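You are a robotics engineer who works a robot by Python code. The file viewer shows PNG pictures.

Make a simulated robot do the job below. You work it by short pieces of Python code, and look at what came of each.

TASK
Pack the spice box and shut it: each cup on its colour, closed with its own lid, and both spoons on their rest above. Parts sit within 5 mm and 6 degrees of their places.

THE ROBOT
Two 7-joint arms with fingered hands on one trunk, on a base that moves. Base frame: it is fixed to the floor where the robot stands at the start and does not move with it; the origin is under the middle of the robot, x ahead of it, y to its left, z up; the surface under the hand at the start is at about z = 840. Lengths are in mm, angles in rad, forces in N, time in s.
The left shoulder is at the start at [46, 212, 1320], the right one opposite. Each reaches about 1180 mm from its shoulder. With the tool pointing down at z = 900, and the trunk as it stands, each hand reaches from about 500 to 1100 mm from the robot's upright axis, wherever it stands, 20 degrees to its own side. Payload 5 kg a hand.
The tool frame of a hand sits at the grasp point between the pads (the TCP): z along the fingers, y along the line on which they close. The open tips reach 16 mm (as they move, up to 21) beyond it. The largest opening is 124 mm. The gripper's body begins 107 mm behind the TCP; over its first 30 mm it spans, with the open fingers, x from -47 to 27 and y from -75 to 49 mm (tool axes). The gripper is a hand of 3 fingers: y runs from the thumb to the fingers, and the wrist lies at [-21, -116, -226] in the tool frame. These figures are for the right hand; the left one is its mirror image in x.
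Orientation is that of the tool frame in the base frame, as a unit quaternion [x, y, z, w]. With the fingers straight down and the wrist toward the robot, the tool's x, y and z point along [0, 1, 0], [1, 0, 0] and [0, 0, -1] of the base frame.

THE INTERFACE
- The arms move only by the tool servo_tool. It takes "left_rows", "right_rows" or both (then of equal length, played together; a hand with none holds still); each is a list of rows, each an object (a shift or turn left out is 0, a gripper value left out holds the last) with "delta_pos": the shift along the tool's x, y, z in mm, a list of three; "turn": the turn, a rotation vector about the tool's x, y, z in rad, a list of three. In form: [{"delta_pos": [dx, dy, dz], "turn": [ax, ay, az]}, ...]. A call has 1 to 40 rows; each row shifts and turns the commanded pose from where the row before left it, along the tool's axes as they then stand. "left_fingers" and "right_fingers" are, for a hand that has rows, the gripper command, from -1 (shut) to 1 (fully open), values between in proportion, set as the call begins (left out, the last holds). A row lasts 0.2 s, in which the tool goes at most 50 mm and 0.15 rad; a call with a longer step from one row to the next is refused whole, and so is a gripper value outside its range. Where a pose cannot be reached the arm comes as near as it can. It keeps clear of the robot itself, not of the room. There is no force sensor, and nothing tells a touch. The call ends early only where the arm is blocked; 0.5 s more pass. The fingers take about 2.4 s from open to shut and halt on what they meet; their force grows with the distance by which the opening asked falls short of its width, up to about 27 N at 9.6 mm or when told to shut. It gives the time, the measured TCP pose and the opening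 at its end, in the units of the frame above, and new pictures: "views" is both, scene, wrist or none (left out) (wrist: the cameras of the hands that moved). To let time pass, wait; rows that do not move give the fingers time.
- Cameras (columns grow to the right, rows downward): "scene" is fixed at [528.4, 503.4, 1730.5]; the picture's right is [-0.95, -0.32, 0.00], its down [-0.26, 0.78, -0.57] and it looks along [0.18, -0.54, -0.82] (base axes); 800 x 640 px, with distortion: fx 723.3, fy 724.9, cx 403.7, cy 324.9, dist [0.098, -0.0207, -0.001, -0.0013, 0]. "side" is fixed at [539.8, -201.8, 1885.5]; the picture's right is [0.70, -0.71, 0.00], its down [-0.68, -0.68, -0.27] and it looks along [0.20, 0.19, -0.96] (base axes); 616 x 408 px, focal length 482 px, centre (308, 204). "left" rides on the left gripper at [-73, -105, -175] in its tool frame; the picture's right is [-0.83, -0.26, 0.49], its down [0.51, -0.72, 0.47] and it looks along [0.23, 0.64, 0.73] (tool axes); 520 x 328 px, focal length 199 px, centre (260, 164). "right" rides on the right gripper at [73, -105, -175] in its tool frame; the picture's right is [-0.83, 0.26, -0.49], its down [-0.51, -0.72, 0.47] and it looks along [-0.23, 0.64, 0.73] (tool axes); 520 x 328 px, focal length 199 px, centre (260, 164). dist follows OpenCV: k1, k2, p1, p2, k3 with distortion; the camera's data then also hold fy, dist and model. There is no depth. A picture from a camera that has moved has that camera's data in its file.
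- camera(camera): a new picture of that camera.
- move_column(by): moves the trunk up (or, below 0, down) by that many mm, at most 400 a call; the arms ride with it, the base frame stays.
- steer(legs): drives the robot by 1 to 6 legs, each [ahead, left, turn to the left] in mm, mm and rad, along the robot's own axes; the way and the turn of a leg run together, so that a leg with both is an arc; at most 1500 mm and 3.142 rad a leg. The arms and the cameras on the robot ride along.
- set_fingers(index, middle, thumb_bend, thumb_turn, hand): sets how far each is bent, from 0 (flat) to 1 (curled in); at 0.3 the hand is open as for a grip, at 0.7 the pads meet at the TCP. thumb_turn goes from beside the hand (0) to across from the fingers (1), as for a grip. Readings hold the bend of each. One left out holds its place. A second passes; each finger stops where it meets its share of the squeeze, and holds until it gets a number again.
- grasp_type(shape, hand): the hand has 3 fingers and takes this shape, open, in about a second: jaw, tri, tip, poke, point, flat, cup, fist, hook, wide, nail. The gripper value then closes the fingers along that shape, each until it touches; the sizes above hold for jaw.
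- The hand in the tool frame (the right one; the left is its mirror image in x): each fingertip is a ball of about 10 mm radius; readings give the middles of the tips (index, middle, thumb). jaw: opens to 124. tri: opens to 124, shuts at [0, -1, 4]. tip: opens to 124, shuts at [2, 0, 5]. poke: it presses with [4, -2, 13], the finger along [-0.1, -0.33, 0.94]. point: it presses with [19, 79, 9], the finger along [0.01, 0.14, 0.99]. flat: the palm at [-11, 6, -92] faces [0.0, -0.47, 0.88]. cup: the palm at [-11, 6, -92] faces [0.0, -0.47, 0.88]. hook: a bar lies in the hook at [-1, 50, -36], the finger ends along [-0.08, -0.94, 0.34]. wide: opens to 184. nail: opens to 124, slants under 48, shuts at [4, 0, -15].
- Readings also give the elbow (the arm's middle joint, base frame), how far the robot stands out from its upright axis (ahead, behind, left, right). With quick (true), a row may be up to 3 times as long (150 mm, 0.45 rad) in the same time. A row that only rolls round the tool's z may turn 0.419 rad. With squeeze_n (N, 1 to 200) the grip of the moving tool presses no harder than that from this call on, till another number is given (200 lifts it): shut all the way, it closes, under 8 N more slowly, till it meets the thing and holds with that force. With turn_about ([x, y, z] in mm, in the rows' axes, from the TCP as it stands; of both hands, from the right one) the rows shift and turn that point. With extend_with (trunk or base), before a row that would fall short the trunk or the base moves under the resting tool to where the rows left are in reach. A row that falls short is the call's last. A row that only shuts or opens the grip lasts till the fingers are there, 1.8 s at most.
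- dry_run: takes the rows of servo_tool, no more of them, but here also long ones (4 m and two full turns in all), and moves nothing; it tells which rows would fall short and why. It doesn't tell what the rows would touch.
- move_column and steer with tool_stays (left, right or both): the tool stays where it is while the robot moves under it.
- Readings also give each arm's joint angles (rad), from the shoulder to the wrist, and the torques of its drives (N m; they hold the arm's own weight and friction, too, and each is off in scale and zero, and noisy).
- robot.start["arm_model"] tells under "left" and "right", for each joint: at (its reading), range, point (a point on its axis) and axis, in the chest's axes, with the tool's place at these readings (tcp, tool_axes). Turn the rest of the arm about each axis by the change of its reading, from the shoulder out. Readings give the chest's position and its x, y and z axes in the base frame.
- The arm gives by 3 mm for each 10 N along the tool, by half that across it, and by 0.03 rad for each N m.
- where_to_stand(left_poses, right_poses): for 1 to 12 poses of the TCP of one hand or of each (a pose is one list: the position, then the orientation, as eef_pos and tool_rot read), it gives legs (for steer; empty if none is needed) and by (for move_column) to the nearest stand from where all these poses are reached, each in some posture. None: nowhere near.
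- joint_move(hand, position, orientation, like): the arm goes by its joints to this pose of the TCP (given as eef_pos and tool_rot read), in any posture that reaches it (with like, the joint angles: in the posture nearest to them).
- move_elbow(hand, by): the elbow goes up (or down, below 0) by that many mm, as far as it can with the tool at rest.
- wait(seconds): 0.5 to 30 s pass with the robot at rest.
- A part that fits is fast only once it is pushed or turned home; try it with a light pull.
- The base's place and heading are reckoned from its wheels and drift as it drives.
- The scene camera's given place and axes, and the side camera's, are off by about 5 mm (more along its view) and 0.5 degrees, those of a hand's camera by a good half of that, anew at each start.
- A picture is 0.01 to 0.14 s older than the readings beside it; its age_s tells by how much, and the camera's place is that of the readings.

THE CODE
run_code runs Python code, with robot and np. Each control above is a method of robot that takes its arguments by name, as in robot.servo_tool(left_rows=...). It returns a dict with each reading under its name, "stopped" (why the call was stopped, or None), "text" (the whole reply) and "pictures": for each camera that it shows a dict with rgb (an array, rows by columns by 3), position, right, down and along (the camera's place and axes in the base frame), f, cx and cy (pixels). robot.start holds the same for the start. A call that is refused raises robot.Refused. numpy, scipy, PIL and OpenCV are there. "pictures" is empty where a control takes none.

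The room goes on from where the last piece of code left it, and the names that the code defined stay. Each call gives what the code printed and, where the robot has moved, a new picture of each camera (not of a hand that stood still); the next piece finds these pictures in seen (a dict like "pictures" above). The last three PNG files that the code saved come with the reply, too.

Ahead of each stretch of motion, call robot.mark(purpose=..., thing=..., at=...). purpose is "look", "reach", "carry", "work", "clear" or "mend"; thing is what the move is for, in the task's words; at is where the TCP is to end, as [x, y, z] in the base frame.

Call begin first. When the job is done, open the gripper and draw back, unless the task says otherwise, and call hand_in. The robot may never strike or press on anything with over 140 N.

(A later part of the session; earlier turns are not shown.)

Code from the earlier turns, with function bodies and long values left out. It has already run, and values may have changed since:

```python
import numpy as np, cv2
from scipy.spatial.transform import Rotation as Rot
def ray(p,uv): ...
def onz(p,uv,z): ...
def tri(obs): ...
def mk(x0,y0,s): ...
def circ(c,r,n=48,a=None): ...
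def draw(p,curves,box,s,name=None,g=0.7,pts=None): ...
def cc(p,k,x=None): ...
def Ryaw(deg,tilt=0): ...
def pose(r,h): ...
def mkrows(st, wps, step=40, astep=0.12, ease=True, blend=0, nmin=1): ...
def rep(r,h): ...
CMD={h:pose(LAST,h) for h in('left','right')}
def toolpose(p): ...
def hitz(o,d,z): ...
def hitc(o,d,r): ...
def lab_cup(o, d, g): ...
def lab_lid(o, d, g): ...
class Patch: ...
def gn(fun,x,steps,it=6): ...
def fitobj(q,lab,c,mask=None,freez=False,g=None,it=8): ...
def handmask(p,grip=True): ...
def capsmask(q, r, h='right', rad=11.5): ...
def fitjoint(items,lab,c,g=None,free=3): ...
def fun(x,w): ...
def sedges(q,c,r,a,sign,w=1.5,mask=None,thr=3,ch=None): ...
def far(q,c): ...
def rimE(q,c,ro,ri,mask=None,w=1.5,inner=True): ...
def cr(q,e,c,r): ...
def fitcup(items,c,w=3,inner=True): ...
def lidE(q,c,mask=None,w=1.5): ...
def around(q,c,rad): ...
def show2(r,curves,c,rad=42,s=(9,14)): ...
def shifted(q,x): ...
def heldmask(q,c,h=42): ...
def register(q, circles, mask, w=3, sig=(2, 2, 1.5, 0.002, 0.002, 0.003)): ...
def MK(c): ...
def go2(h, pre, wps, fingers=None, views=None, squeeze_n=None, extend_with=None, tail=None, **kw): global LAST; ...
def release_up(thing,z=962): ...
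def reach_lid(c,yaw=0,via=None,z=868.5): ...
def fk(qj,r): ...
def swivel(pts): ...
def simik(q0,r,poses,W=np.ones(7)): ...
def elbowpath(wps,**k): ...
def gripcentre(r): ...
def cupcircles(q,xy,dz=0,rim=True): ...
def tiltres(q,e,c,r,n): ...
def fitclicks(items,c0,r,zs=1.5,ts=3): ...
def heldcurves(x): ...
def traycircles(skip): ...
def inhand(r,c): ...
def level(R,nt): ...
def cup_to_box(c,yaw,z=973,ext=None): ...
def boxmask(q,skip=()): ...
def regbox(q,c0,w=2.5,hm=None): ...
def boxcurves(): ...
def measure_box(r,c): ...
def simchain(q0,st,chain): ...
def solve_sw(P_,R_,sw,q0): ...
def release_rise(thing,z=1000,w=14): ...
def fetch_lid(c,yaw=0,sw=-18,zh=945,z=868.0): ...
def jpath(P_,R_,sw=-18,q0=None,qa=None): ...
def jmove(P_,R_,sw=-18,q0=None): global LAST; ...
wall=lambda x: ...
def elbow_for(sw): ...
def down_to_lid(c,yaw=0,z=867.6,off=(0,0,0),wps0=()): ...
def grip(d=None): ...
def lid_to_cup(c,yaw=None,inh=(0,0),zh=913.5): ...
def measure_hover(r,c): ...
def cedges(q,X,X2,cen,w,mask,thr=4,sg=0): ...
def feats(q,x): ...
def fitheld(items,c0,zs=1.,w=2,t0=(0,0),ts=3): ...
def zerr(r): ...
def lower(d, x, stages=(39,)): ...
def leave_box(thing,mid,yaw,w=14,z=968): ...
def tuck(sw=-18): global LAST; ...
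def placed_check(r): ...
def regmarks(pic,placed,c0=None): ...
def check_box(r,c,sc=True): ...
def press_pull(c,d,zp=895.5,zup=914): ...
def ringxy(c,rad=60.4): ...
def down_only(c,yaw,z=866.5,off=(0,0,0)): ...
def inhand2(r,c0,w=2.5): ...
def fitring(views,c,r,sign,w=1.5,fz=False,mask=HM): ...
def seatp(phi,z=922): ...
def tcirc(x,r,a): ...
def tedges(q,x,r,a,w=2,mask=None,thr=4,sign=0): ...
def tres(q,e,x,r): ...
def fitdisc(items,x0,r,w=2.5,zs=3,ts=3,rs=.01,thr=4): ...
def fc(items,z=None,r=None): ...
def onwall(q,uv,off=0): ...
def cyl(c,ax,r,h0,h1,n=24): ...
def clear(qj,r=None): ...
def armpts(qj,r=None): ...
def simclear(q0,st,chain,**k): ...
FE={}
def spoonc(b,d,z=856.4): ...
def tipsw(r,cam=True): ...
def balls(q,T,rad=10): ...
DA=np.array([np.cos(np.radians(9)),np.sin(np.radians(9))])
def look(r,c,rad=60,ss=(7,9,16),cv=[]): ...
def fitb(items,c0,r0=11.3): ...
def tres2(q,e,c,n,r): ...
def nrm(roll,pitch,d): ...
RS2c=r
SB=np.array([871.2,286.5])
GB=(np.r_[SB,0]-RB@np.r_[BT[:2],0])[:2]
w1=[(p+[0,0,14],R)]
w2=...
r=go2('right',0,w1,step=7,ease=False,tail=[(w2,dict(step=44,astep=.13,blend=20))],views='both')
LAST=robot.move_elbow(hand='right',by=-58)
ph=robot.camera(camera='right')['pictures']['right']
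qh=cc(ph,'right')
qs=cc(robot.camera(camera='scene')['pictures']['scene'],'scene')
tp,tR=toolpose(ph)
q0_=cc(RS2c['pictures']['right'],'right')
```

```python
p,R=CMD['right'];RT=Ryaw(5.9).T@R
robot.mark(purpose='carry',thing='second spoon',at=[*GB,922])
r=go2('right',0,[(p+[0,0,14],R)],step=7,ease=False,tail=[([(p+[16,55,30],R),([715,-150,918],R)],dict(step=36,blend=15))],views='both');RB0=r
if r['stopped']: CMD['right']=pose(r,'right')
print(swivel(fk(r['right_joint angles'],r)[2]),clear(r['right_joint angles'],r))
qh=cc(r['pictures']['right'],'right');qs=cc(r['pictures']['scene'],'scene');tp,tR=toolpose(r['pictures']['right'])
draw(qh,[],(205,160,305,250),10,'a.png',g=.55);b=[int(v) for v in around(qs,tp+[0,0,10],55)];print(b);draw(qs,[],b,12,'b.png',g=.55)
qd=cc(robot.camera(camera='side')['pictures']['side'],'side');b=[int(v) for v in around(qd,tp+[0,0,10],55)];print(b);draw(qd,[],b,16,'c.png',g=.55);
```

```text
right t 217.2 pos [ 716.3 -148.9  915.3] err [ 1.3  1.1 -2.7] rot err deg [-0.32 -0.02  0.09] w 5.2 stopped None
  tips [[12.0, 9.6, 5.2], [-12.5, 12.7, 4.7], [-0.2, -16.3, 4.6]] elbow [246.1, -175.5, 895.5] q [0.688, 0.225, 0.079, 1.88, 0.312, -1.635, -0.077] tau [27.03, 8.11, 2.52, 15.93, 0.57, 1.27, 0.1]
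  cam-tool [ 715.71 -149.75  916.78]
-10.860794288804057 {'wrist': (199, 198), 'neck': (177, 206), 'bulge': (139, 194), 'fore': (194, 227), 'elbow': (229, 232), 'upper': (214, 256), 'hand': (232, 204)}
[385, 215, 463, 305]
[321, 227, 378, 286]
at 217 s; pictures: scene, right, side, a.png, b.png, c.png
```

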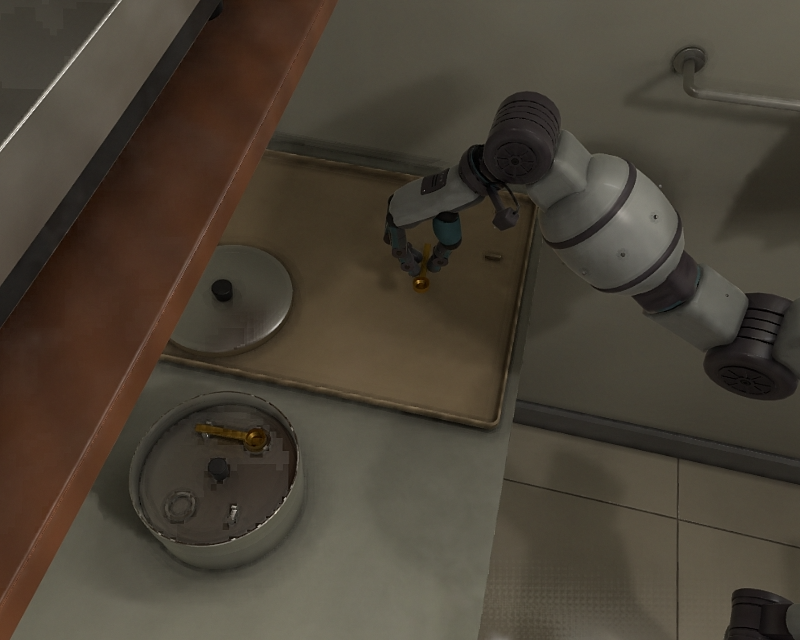

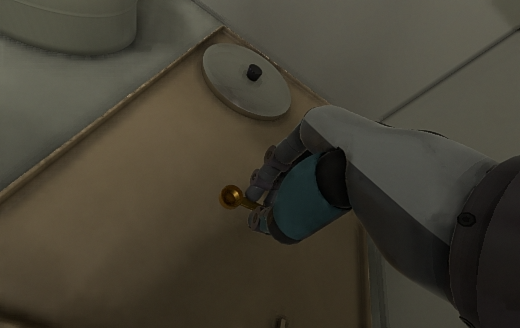

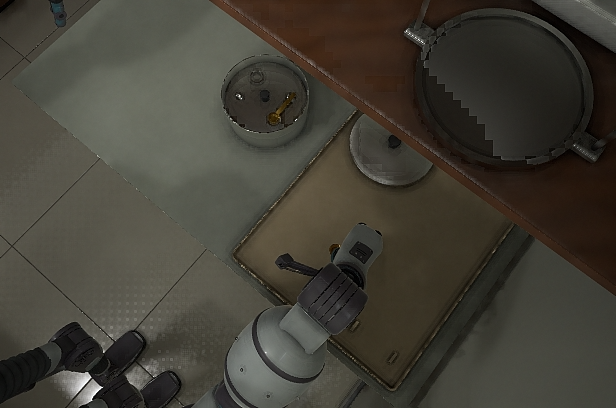

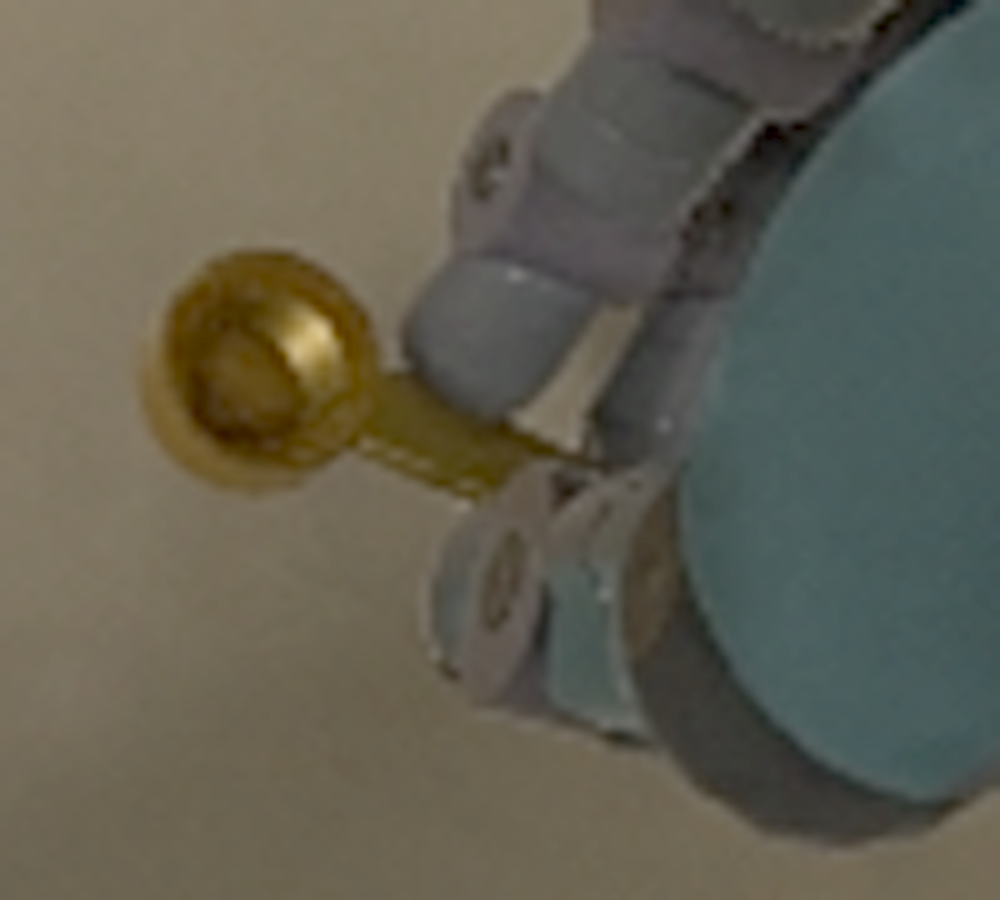

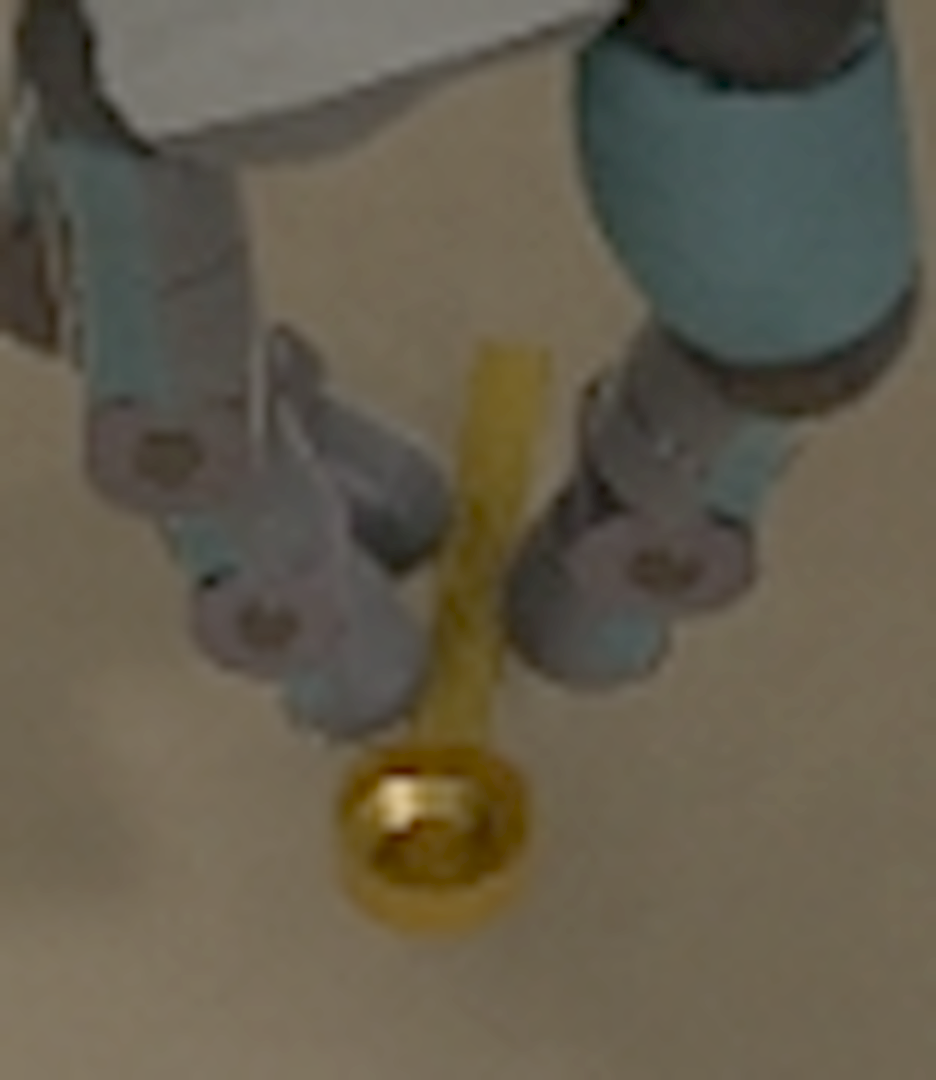

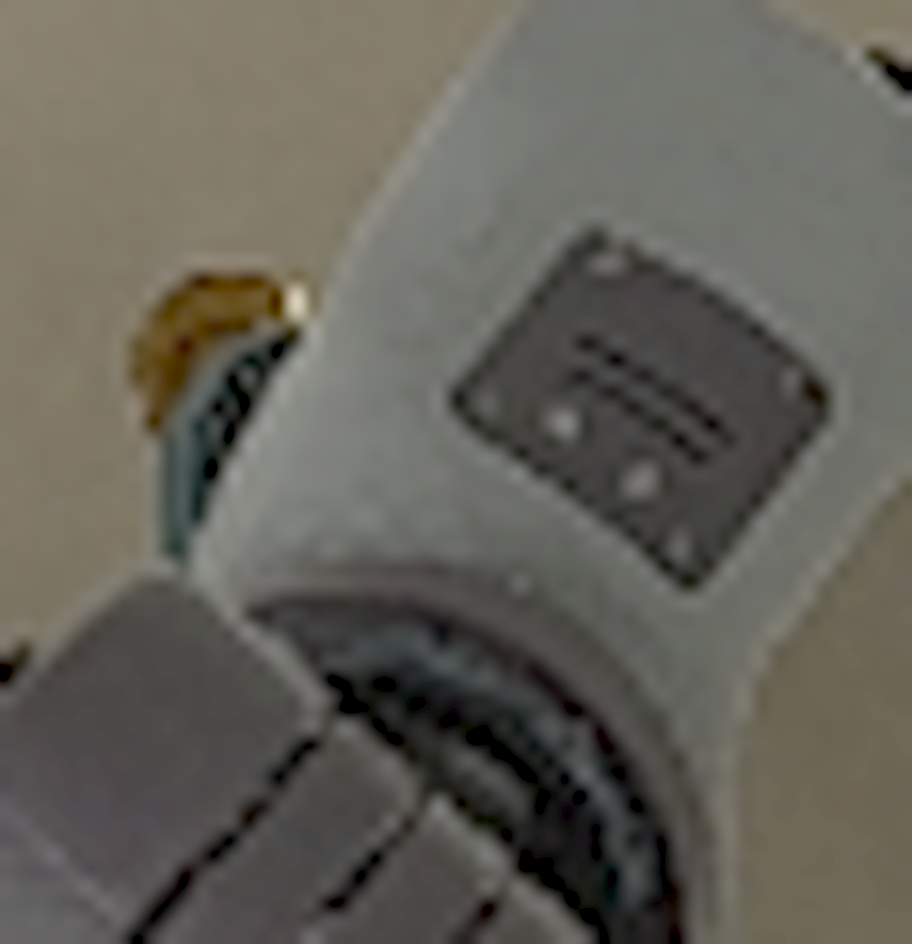

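```python
g1=mk(205,160,10);g2=mk(385,215,12)
bw,e=tri([(qh,g1(270,360)),(qs,g2(434,820))]);print(bw,e,'tool',tR.T@(bw-tp))
def endpt(q,uv,bw,L=74):
    d=ray(q,uv);o=q['position']-bw;b_=d@o;ts=[-b_+s*np.sqrt(max(b_*b_-(o@o-L*L),0)) for s in(-1,1)];P=[q['position']+d*t for t in ts];return min(P,key=lambda v:abs(v[2]-bw[2]))
bs=onz(qs,g2(434,820),bw[2]);en=endpt(qs,g2(515,345),bs);d=en-bs;print(bs,en,'dir',np.degrees(np.arctan2(d[1],d[0])),'pitch',np.degrees(np.arcsin(d[2]/74)));DT=tR.T@d/74;print(DT,np.degrees(np.arctan2(DT[1],-DT[0])))
a,b=onz(qh,g1(365,440),bw[2]),onz(qh,g1(480,497),bw[2]);print('hand edge dir',np.degrees(np.arctan2(*(b-a)[1::-1])))
a,b=onz(qh,g1(390,370),bw[2]),onz(qh,g1(600,462),bw[2]);print('hand edge dir',np.degrees(np.arctan2(*(b-a)[1::-1])))
RT=Ryaw(5.9).T@CMD['right'][1]
rows,o=mkrows(CMD['right'],[([800,90,970],Ryaw(-20)@RT)]);d=robot.dry_run(right_rows=rows);print(d)
for sw in(None,-25,-35):
    qq=np.array(LAST['right_joint angles']) if sw is None else solve_sw(*CMD['right'],sw,LAST['right_joint angles']);print(sw,clear(qq))
    q1_,st1=simclear(qq,CMD['right'],[('mid',[([800,90,970],Ryaw(-20))])]);simclear(q1_,st1,[('B',[([837,279,974],Ryaw(-86)),([837,279,920],Ryaw(-86))])])
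o=[];qq=q1_
for sw in(-20,-30,-40,-50,-60,-70,-80,-90):
    qq=solve_sw(st1[0],st1[1],sw,qq);c=clear(qq);o.append((sw,min(v[0] for v in c.values()),min(v[1] for v in c.values())))
print(o)
```

```text
[ 709.06 -117.01  907.43] [array([-0.1,  0.1]), array([-0. , -0.1])] tool [33.09 -2.95 10.  ]
[ 708.96 -116.92  907.43] [ 722.22 -189.7   909.26] dir -79.66986731608613 pitch 1.4203658816676963
[-1.    0.08 -0.04] 4.356212526629335
hand edge dir -82.67112673586595
hand edge dir -79.20427308784033
{'stopped': None, 'text': 'every row is in reach\nright fingertips at the last pose, as now bent (base frame): [[814.0, 99.0, 961.0], [809.0, 76.0, 961.0], [786.0, 95.0, 963.0]]', 'every row is in reach': '', 'right fingertips at the last pose, as now bent (base frame)': [[814.0, 99.0, 961.0], [809.0, 76.0, 961.0], [786.0, 95.0, 963.0]], 'pictures': {}}
None {'wrist': (199, 198), 'neck': (177, 206), 'bulge': (139, 194), 'fore': (194, 227), 'elbow': (229, 232), 'upper': (214, 256), 'hand': (232, 204)}
  mid rail (152, 'bulge') wall (207, 'bulge') swivel -2 q [ 0.91 -0.12 -0.25  1.67 -0.33 -1.71  0.49] elbow [337.   3. 941.]
  B rail (316, 'upper') wall (385, 'upper') swivel 12 q [ 1.36 -0.53 -0.07  0.56 -0.82 -1.89  1.85] elbow [ 418.  181. 1139.]
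-25 {'wrist': (199, 196), 'neck': (165, 191), 'bulge': (99, 158), 'fore': (136, 160), 'elbow': (157, 147), 'upper': (150, 186), 'hand': (230, 202)}
  mid rail (115, 'bulge') wall (157, 'elbow') swivel -15 q [ 0.96  0.03 -0.4   1.67 -0.16 -1.75  0.66] elbow [357. -64. 952.]
  B rail (279, 'upper') wall (340, 'elbow') swivel 1 q [ 1.37 -0.49 -0.24  0.56 -0.63 -1.93  1.89] elbow [ 427.  167. 1137.]
-35 {'wrist': (202, 191), 'neck': (161, 181), 'bulge': (72, 133), 'fore': (95, 109), 'elbow': (105, 91), 'upper': (100, 143), 'hand': (230, 202)}
  mid rail (86, 'bulge') wall (101, 'elbow') swivel -23 q [ 1.01  0.12 -0.51  1.67 -0.04 -1.77  0.78] elbow [ 371. -106.  967.]
  B rail (247, 'upper') wall (294, 'elbow') swivel -6 q [ 1.38 -0.45 -0.36  0.56 -0.49 -1.95  1.93] elbow [ 433.  156. 1137.]
[(-20, 253, 301), (-30, 207, 249), (-40, 151, 203), (-50, 97, 166), (-60, 67, 139), (-70, 70, 122), (-80, 70, 117), (-90, 110, 118)]
at 217 s; pictures: scene, side
```

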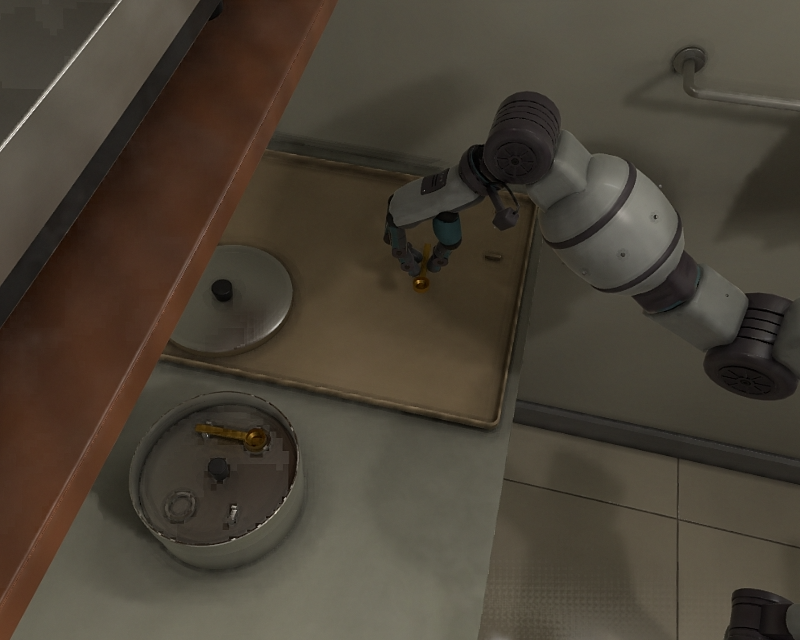

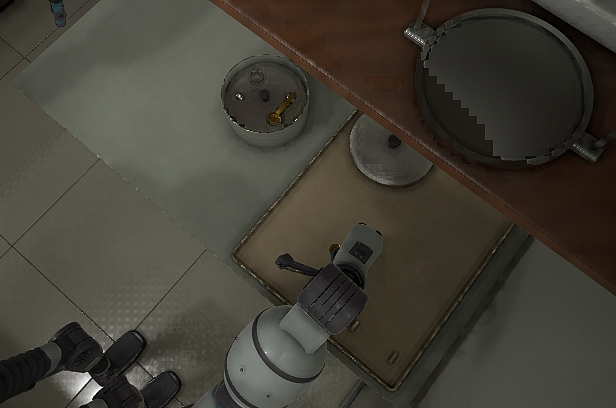

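```python
d_=tR.T@ray(qh,g1(270,360));o_=tR.T@(qh['position']-tp);BT=o_+d_*(6.3-o_[2])/d_[2];print(BT)
by=elbow_for(-32);LAST=robot.move_elbow(hand='right',by=by);rep(LAST,'right');print(swivel(fk(LAST['right_joint angles'],LAST)[2]),clear(LAST['right_joint angles']))
r=go2('right',0,[([800,90,972],Ryaw(-22)@RT)],step=42,views='both');RB0b=r
if r['stopped']: CMD['right']=pose(r,'right')
print(swivel(fk(r['right_joint angles'],r)[2]),clear(r['right_joint angles'],r))
qh=cc(r['pictures']['right'],'right');qs=cc(r['pictures']['scene'],'scene');tp,tR=toolpose(r['pictures']['right'])
draw(qh,[],(205,160,305,250),8,'a.png',g=.55);b=[int(v) for v in around(qs,tp+[0,0,10],55)];print(b);draw(qs,balls(qs,tipsw(r)),b,10,'b.png',g=.55)
draw(qh,[circ([848.3,233.2,930],95.5,100),circ([*SB,907],16.4)]+spoonc([823.9,182.4],DA,916),(0,30,260,260),5,'c.png',g=.55);
```

```text
[33.83 -4.89  6.3 ]
swivel now -11 to [ 232.09 -293.14  939.25] q [ 0.7   0.51 -0.16  1.88  0.52 -1.51  0.2 ]
right t 218.7 pos [ 717.2 -149.   915.2] err [ 2.2  1.  -2.8] rot err deg [-0.24 -0.09  0.09] w 5.2 stopped None
  tips [[12.0, 9.6, 5.2], [-12.5, 12.7, 4.7], [-0.2, -16.3, 4.6]] elbow [235.0, -296.0, 940.2] q [0.703, 0.52, -0.166, 1.878, 0.524, -1.504, 0.213] tau [26.69, 12.59, 7.43, 12.91, 0.22, 1.37, 0.07]
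-32.6619991750087 {'wrist': (203, 193), 'neck': (163, 183), 'bulge': (81, 139), 'fore': (106, 121), 'elbow': (118, 104), 'upper': (112, 152), 'hand': (232, 203)}
right t 221.0 pos [802.5  91.3 969.4] err [ 2.5  1.3 -2.6] rot err deg [-0.35  0.23  0.39] w 5.2 stopped None
  tips [[12.0, 9.6, 5.2], [-12.5, 12.7, 4.7], [-0.2, -16.3, 4.6]] elbow [391.1, -138.1, 991.4] q [1.077, 0.202, -0.614, 1.648, 0.091, -1.78, 0.915] tau [36.81, 0.86, 7.16, 13.78, -0.85, 1.03, 0.04]
  cam-tool [802.92  90.63 970.53]
-31.315644624790718 {'wrist': (500, 472), 'neck': (458, 449), 'bulge': (322, 363), 'fore': (237, 290), 'elbow': (201, 245), 'upper': (205, 272), 'hand': (512, 472)}
[246, 304, 343, 410]
at 221 s; pictures: scene, right, side, a.png, b.png, c.png
```

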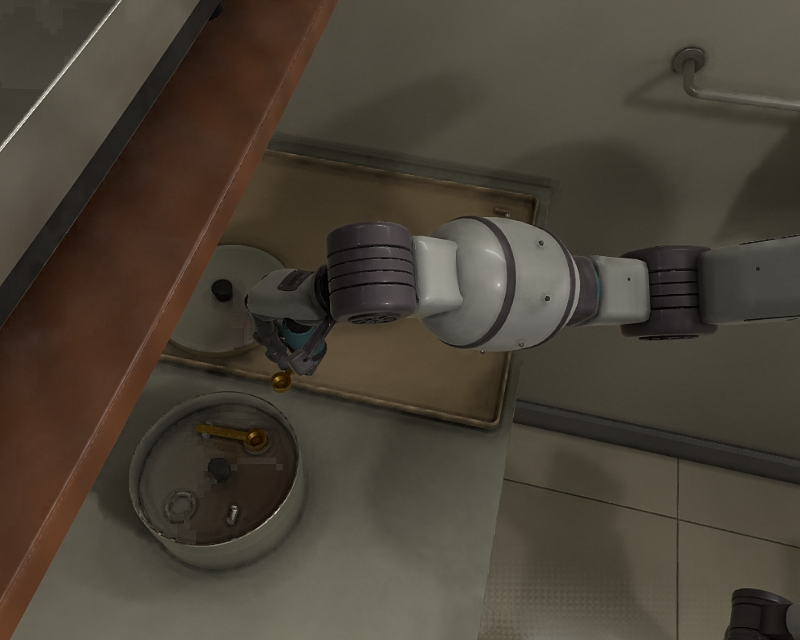

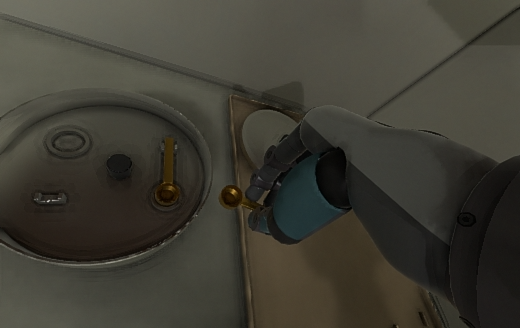

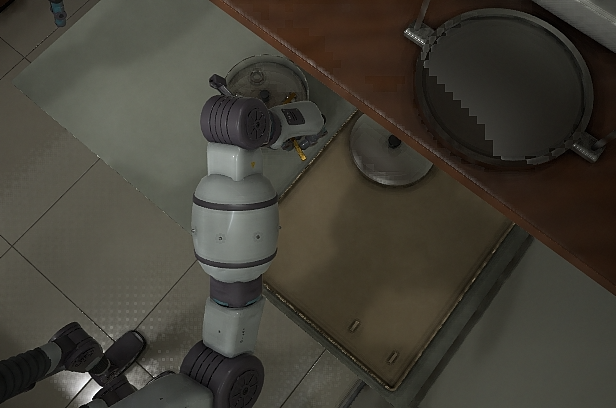

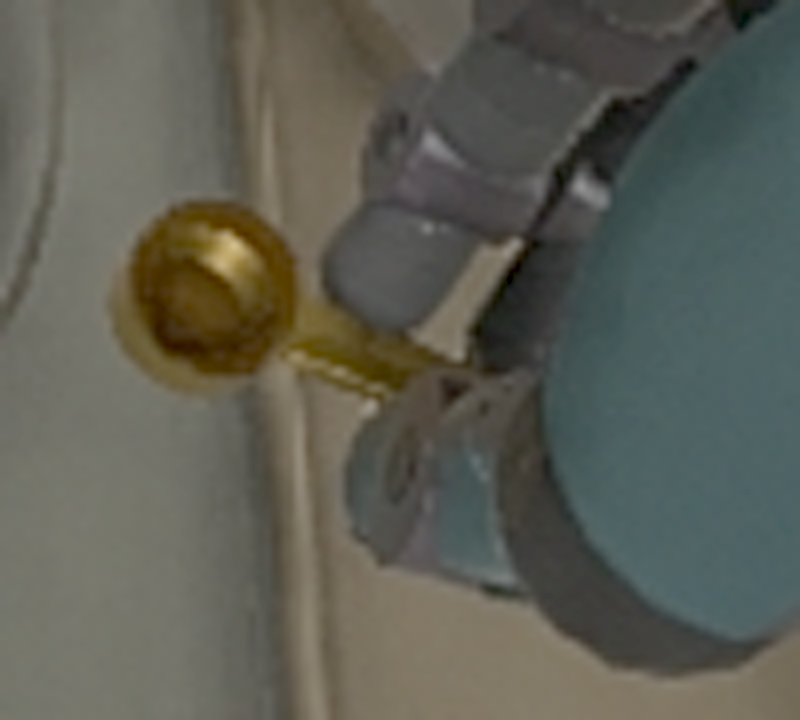

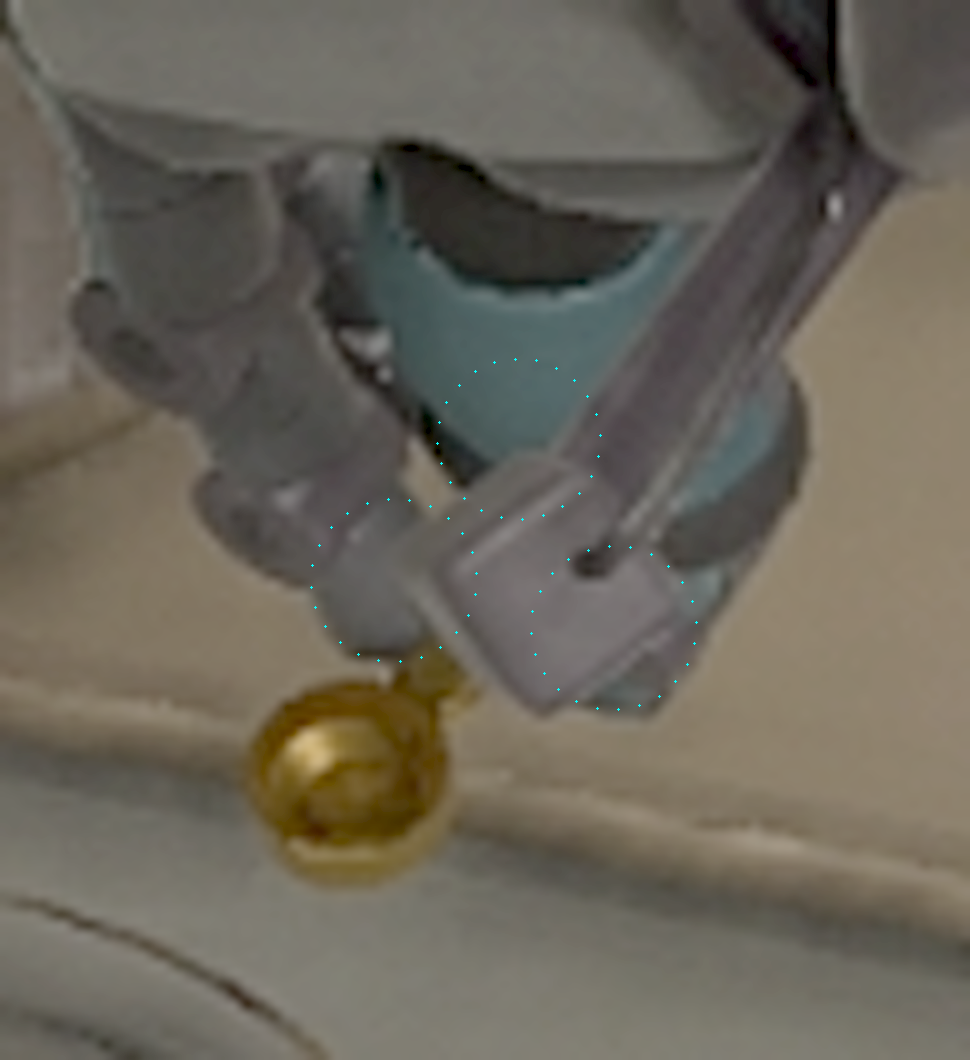

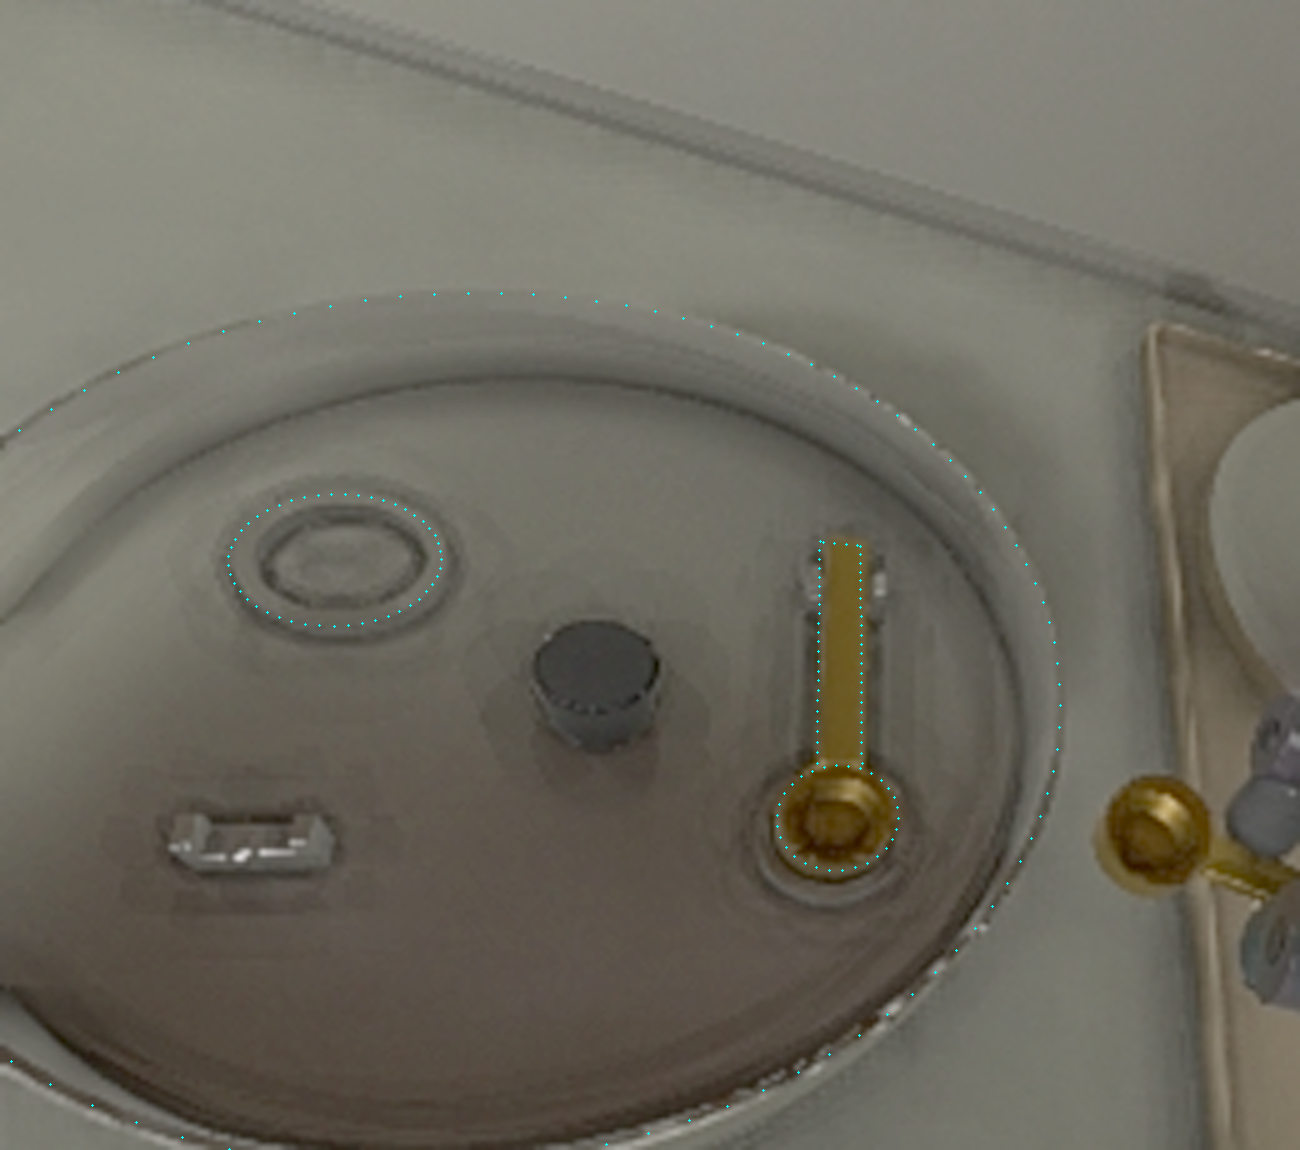

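```python
YB=-85.2;RB=Ryaw(YB)@RT;GB=(np.r_[SB,0]-RB@BT)[:2];print(GB)
off=np.array([-2.3,-1.0])
w2=[([*(GB+off+[-4,-10]),976],Ryaw(YB+3)@RT),([*(GB+off),964],RB),([*(GB+off),946],RB)]
rows,o2=mkrows(CMD['right'],w2,step=36,astep=.13,blend=12);r3,o3=mkrows(o2[-1],[([*(GB+off),921],RB)],step=10);print(len(rows),robot.dry_run(right_rows=rows+r3)['text'])
r=go2('right',0,w2,step=36,astep=.13,blend=12,views='both');RB1=r
if r['stopped']: CMD['right']=pose(r,'right')
print(swivel(fk(r['right_joint angles'],r)[2]))
L1=look(r,[*GB,930],ss=(7,9,14))
```

```text
[837.79 278.6 ]
12 every row is in reach
right fingertips at the last pose, as now bent (base frame): [[850.0, 270.0, 912.0], [827.0, 265.0, 911.0], [835.0, 294.0, 913.0]]
right t 226.7 pos [838.4 279.9 940.9] err [ 2.91  2.3  -5.1 ] rot err deg [-0.62 -0.25  0.1 ] w 5.2 stopped None
  tips [[12.0, 9.6, 5.2], [-12.5, 12.7, 4.7], [-0.2, -16.3, 4.6]] elbow [497.3, 66.9, 1233.0] q [1.707, -0.209, -1.585, 0.672, 0.977, -1.876, 2.344] tau [44.48, -0.94, 7.77, -0.17, -0.98, -0.58, 0.11]
  cam-tool [839.61 278.55 940.91]
-85.12602172908593
[195, 150, 317, 272] 7
[142, 442, 264, 567] 9
[217, 52, 275, 116] 14
at 227 s; pictures: scene, right, side, a.png, b.png, c.png
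```

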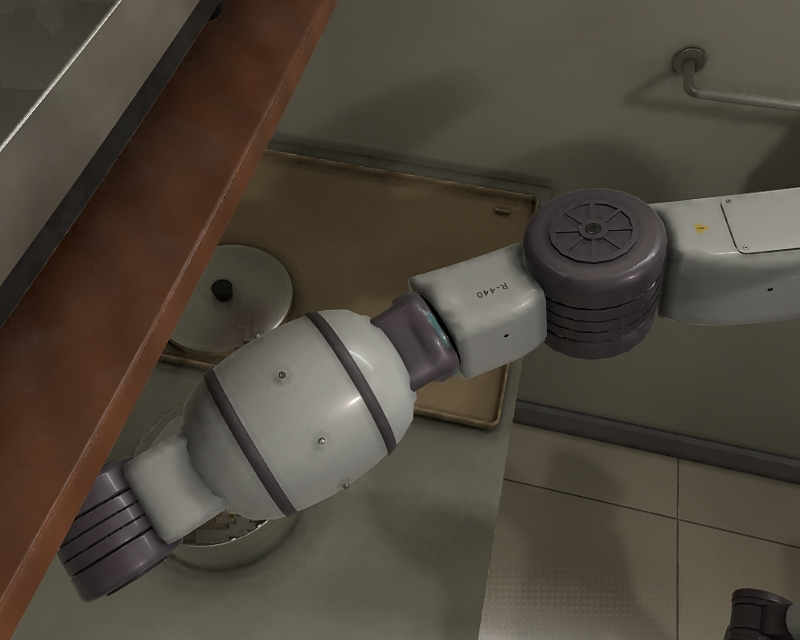

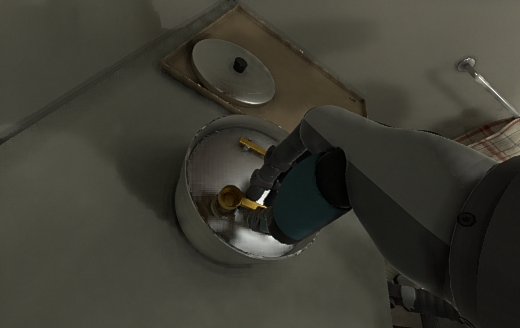

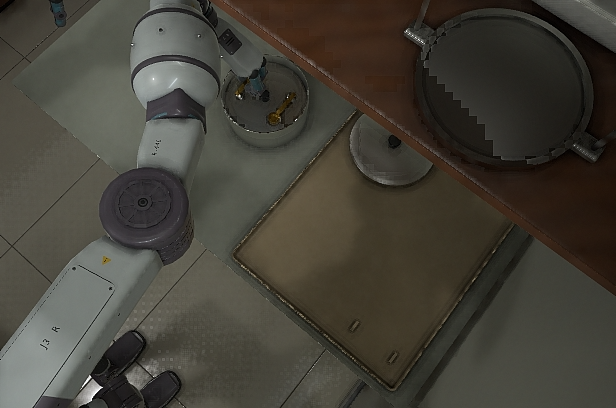

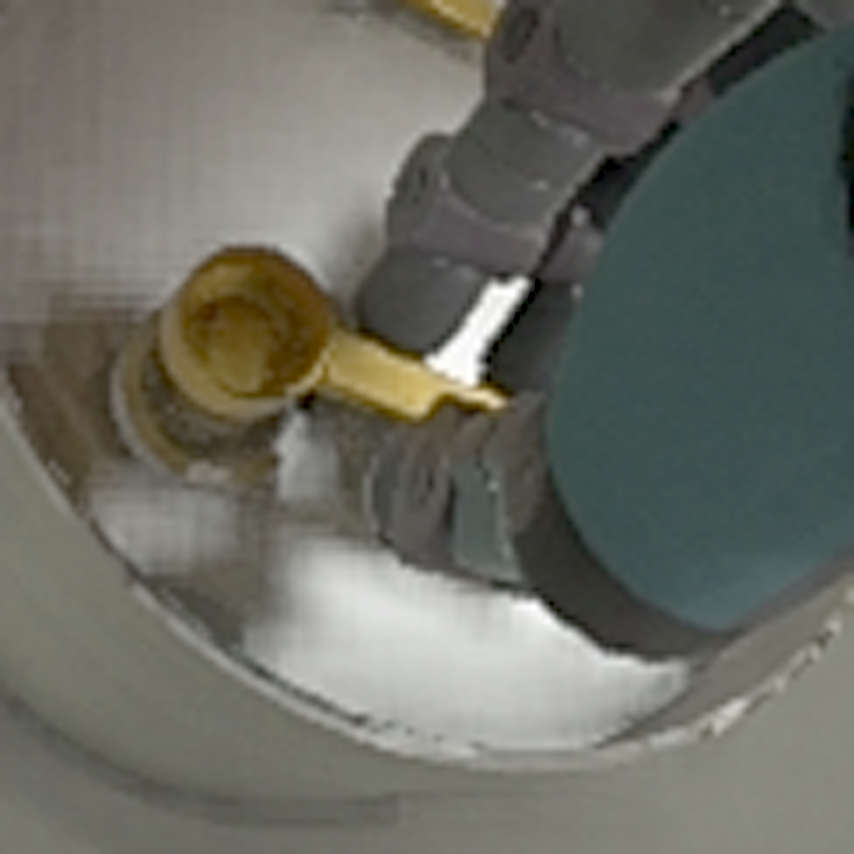

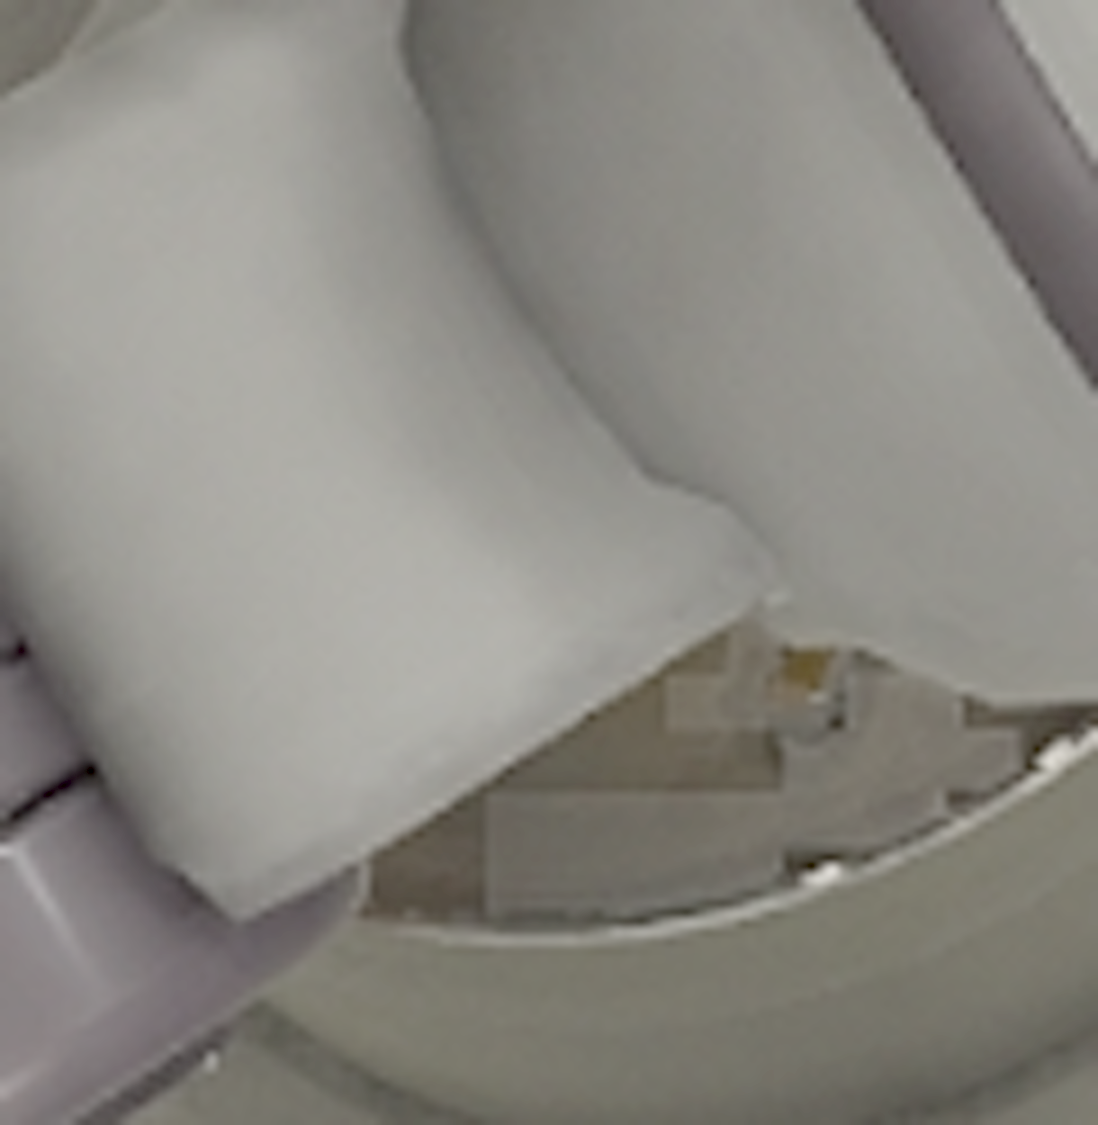

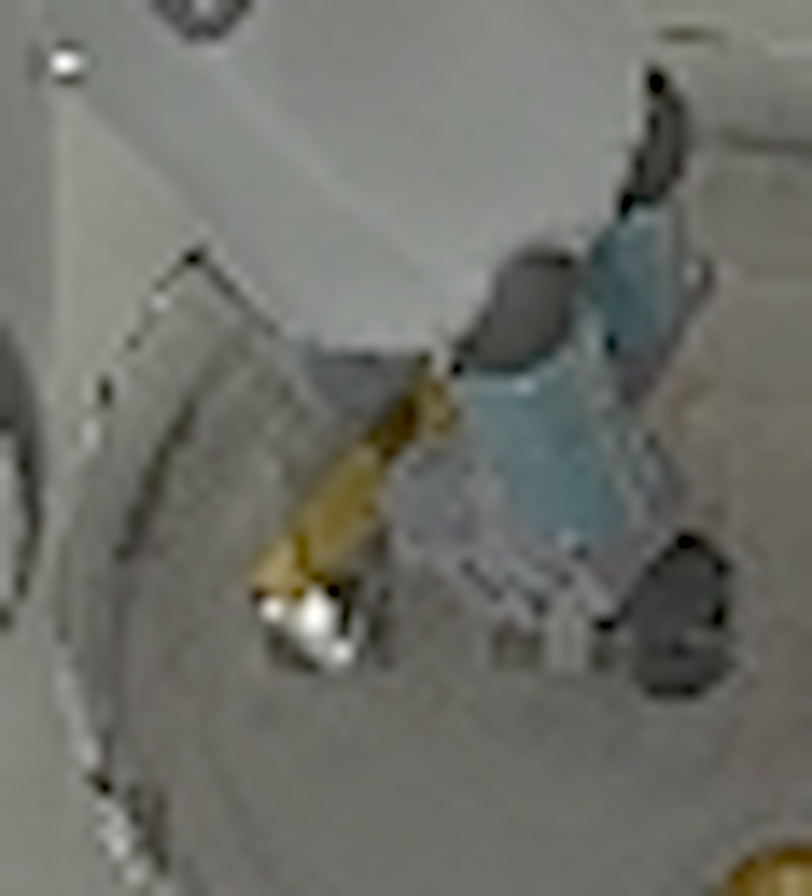

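```python
qh,fh,qs,fs,qd,fd=L1;tp,tR=toolpose(RB1['pictures']['right']);print(tp,pose(RB1,'right')[0])
bw=tp+tR@BT;dd=tR@DT;print('bowl',bw,'dir',np.degrees(np.arctan2(dd[1],dd[0])),dd)
FB=(FE['Bin']+FE['Bout'])/2
cvs=spoonc(bw,dd[:2],bw[2])+[circ([*SB,904.5],17),circ([848.3,233.2,930],95.5,160),np.array([FE['Bin'],FE['Bout']])]
draw(qh,cvs,(195,170,275,235),15,'a.png',g=.55);draw(qd,cvs,(228,70,264,106),28,'b.png',g=.55)
draw(qh,cvs[2:]+spoonc([823.9,182.4],DA,916),(165,105,335,275),6,'c.png',g=.55);
```

```text
[839.61 278.55 940.91] [838.4 279.9 940.9]
bowl [873.05 286.41 935.56] dir -170.78431443237943 [-0.99 -0.16  0.02]
at 227 s; pictures: a.png, b.png, c.png
```

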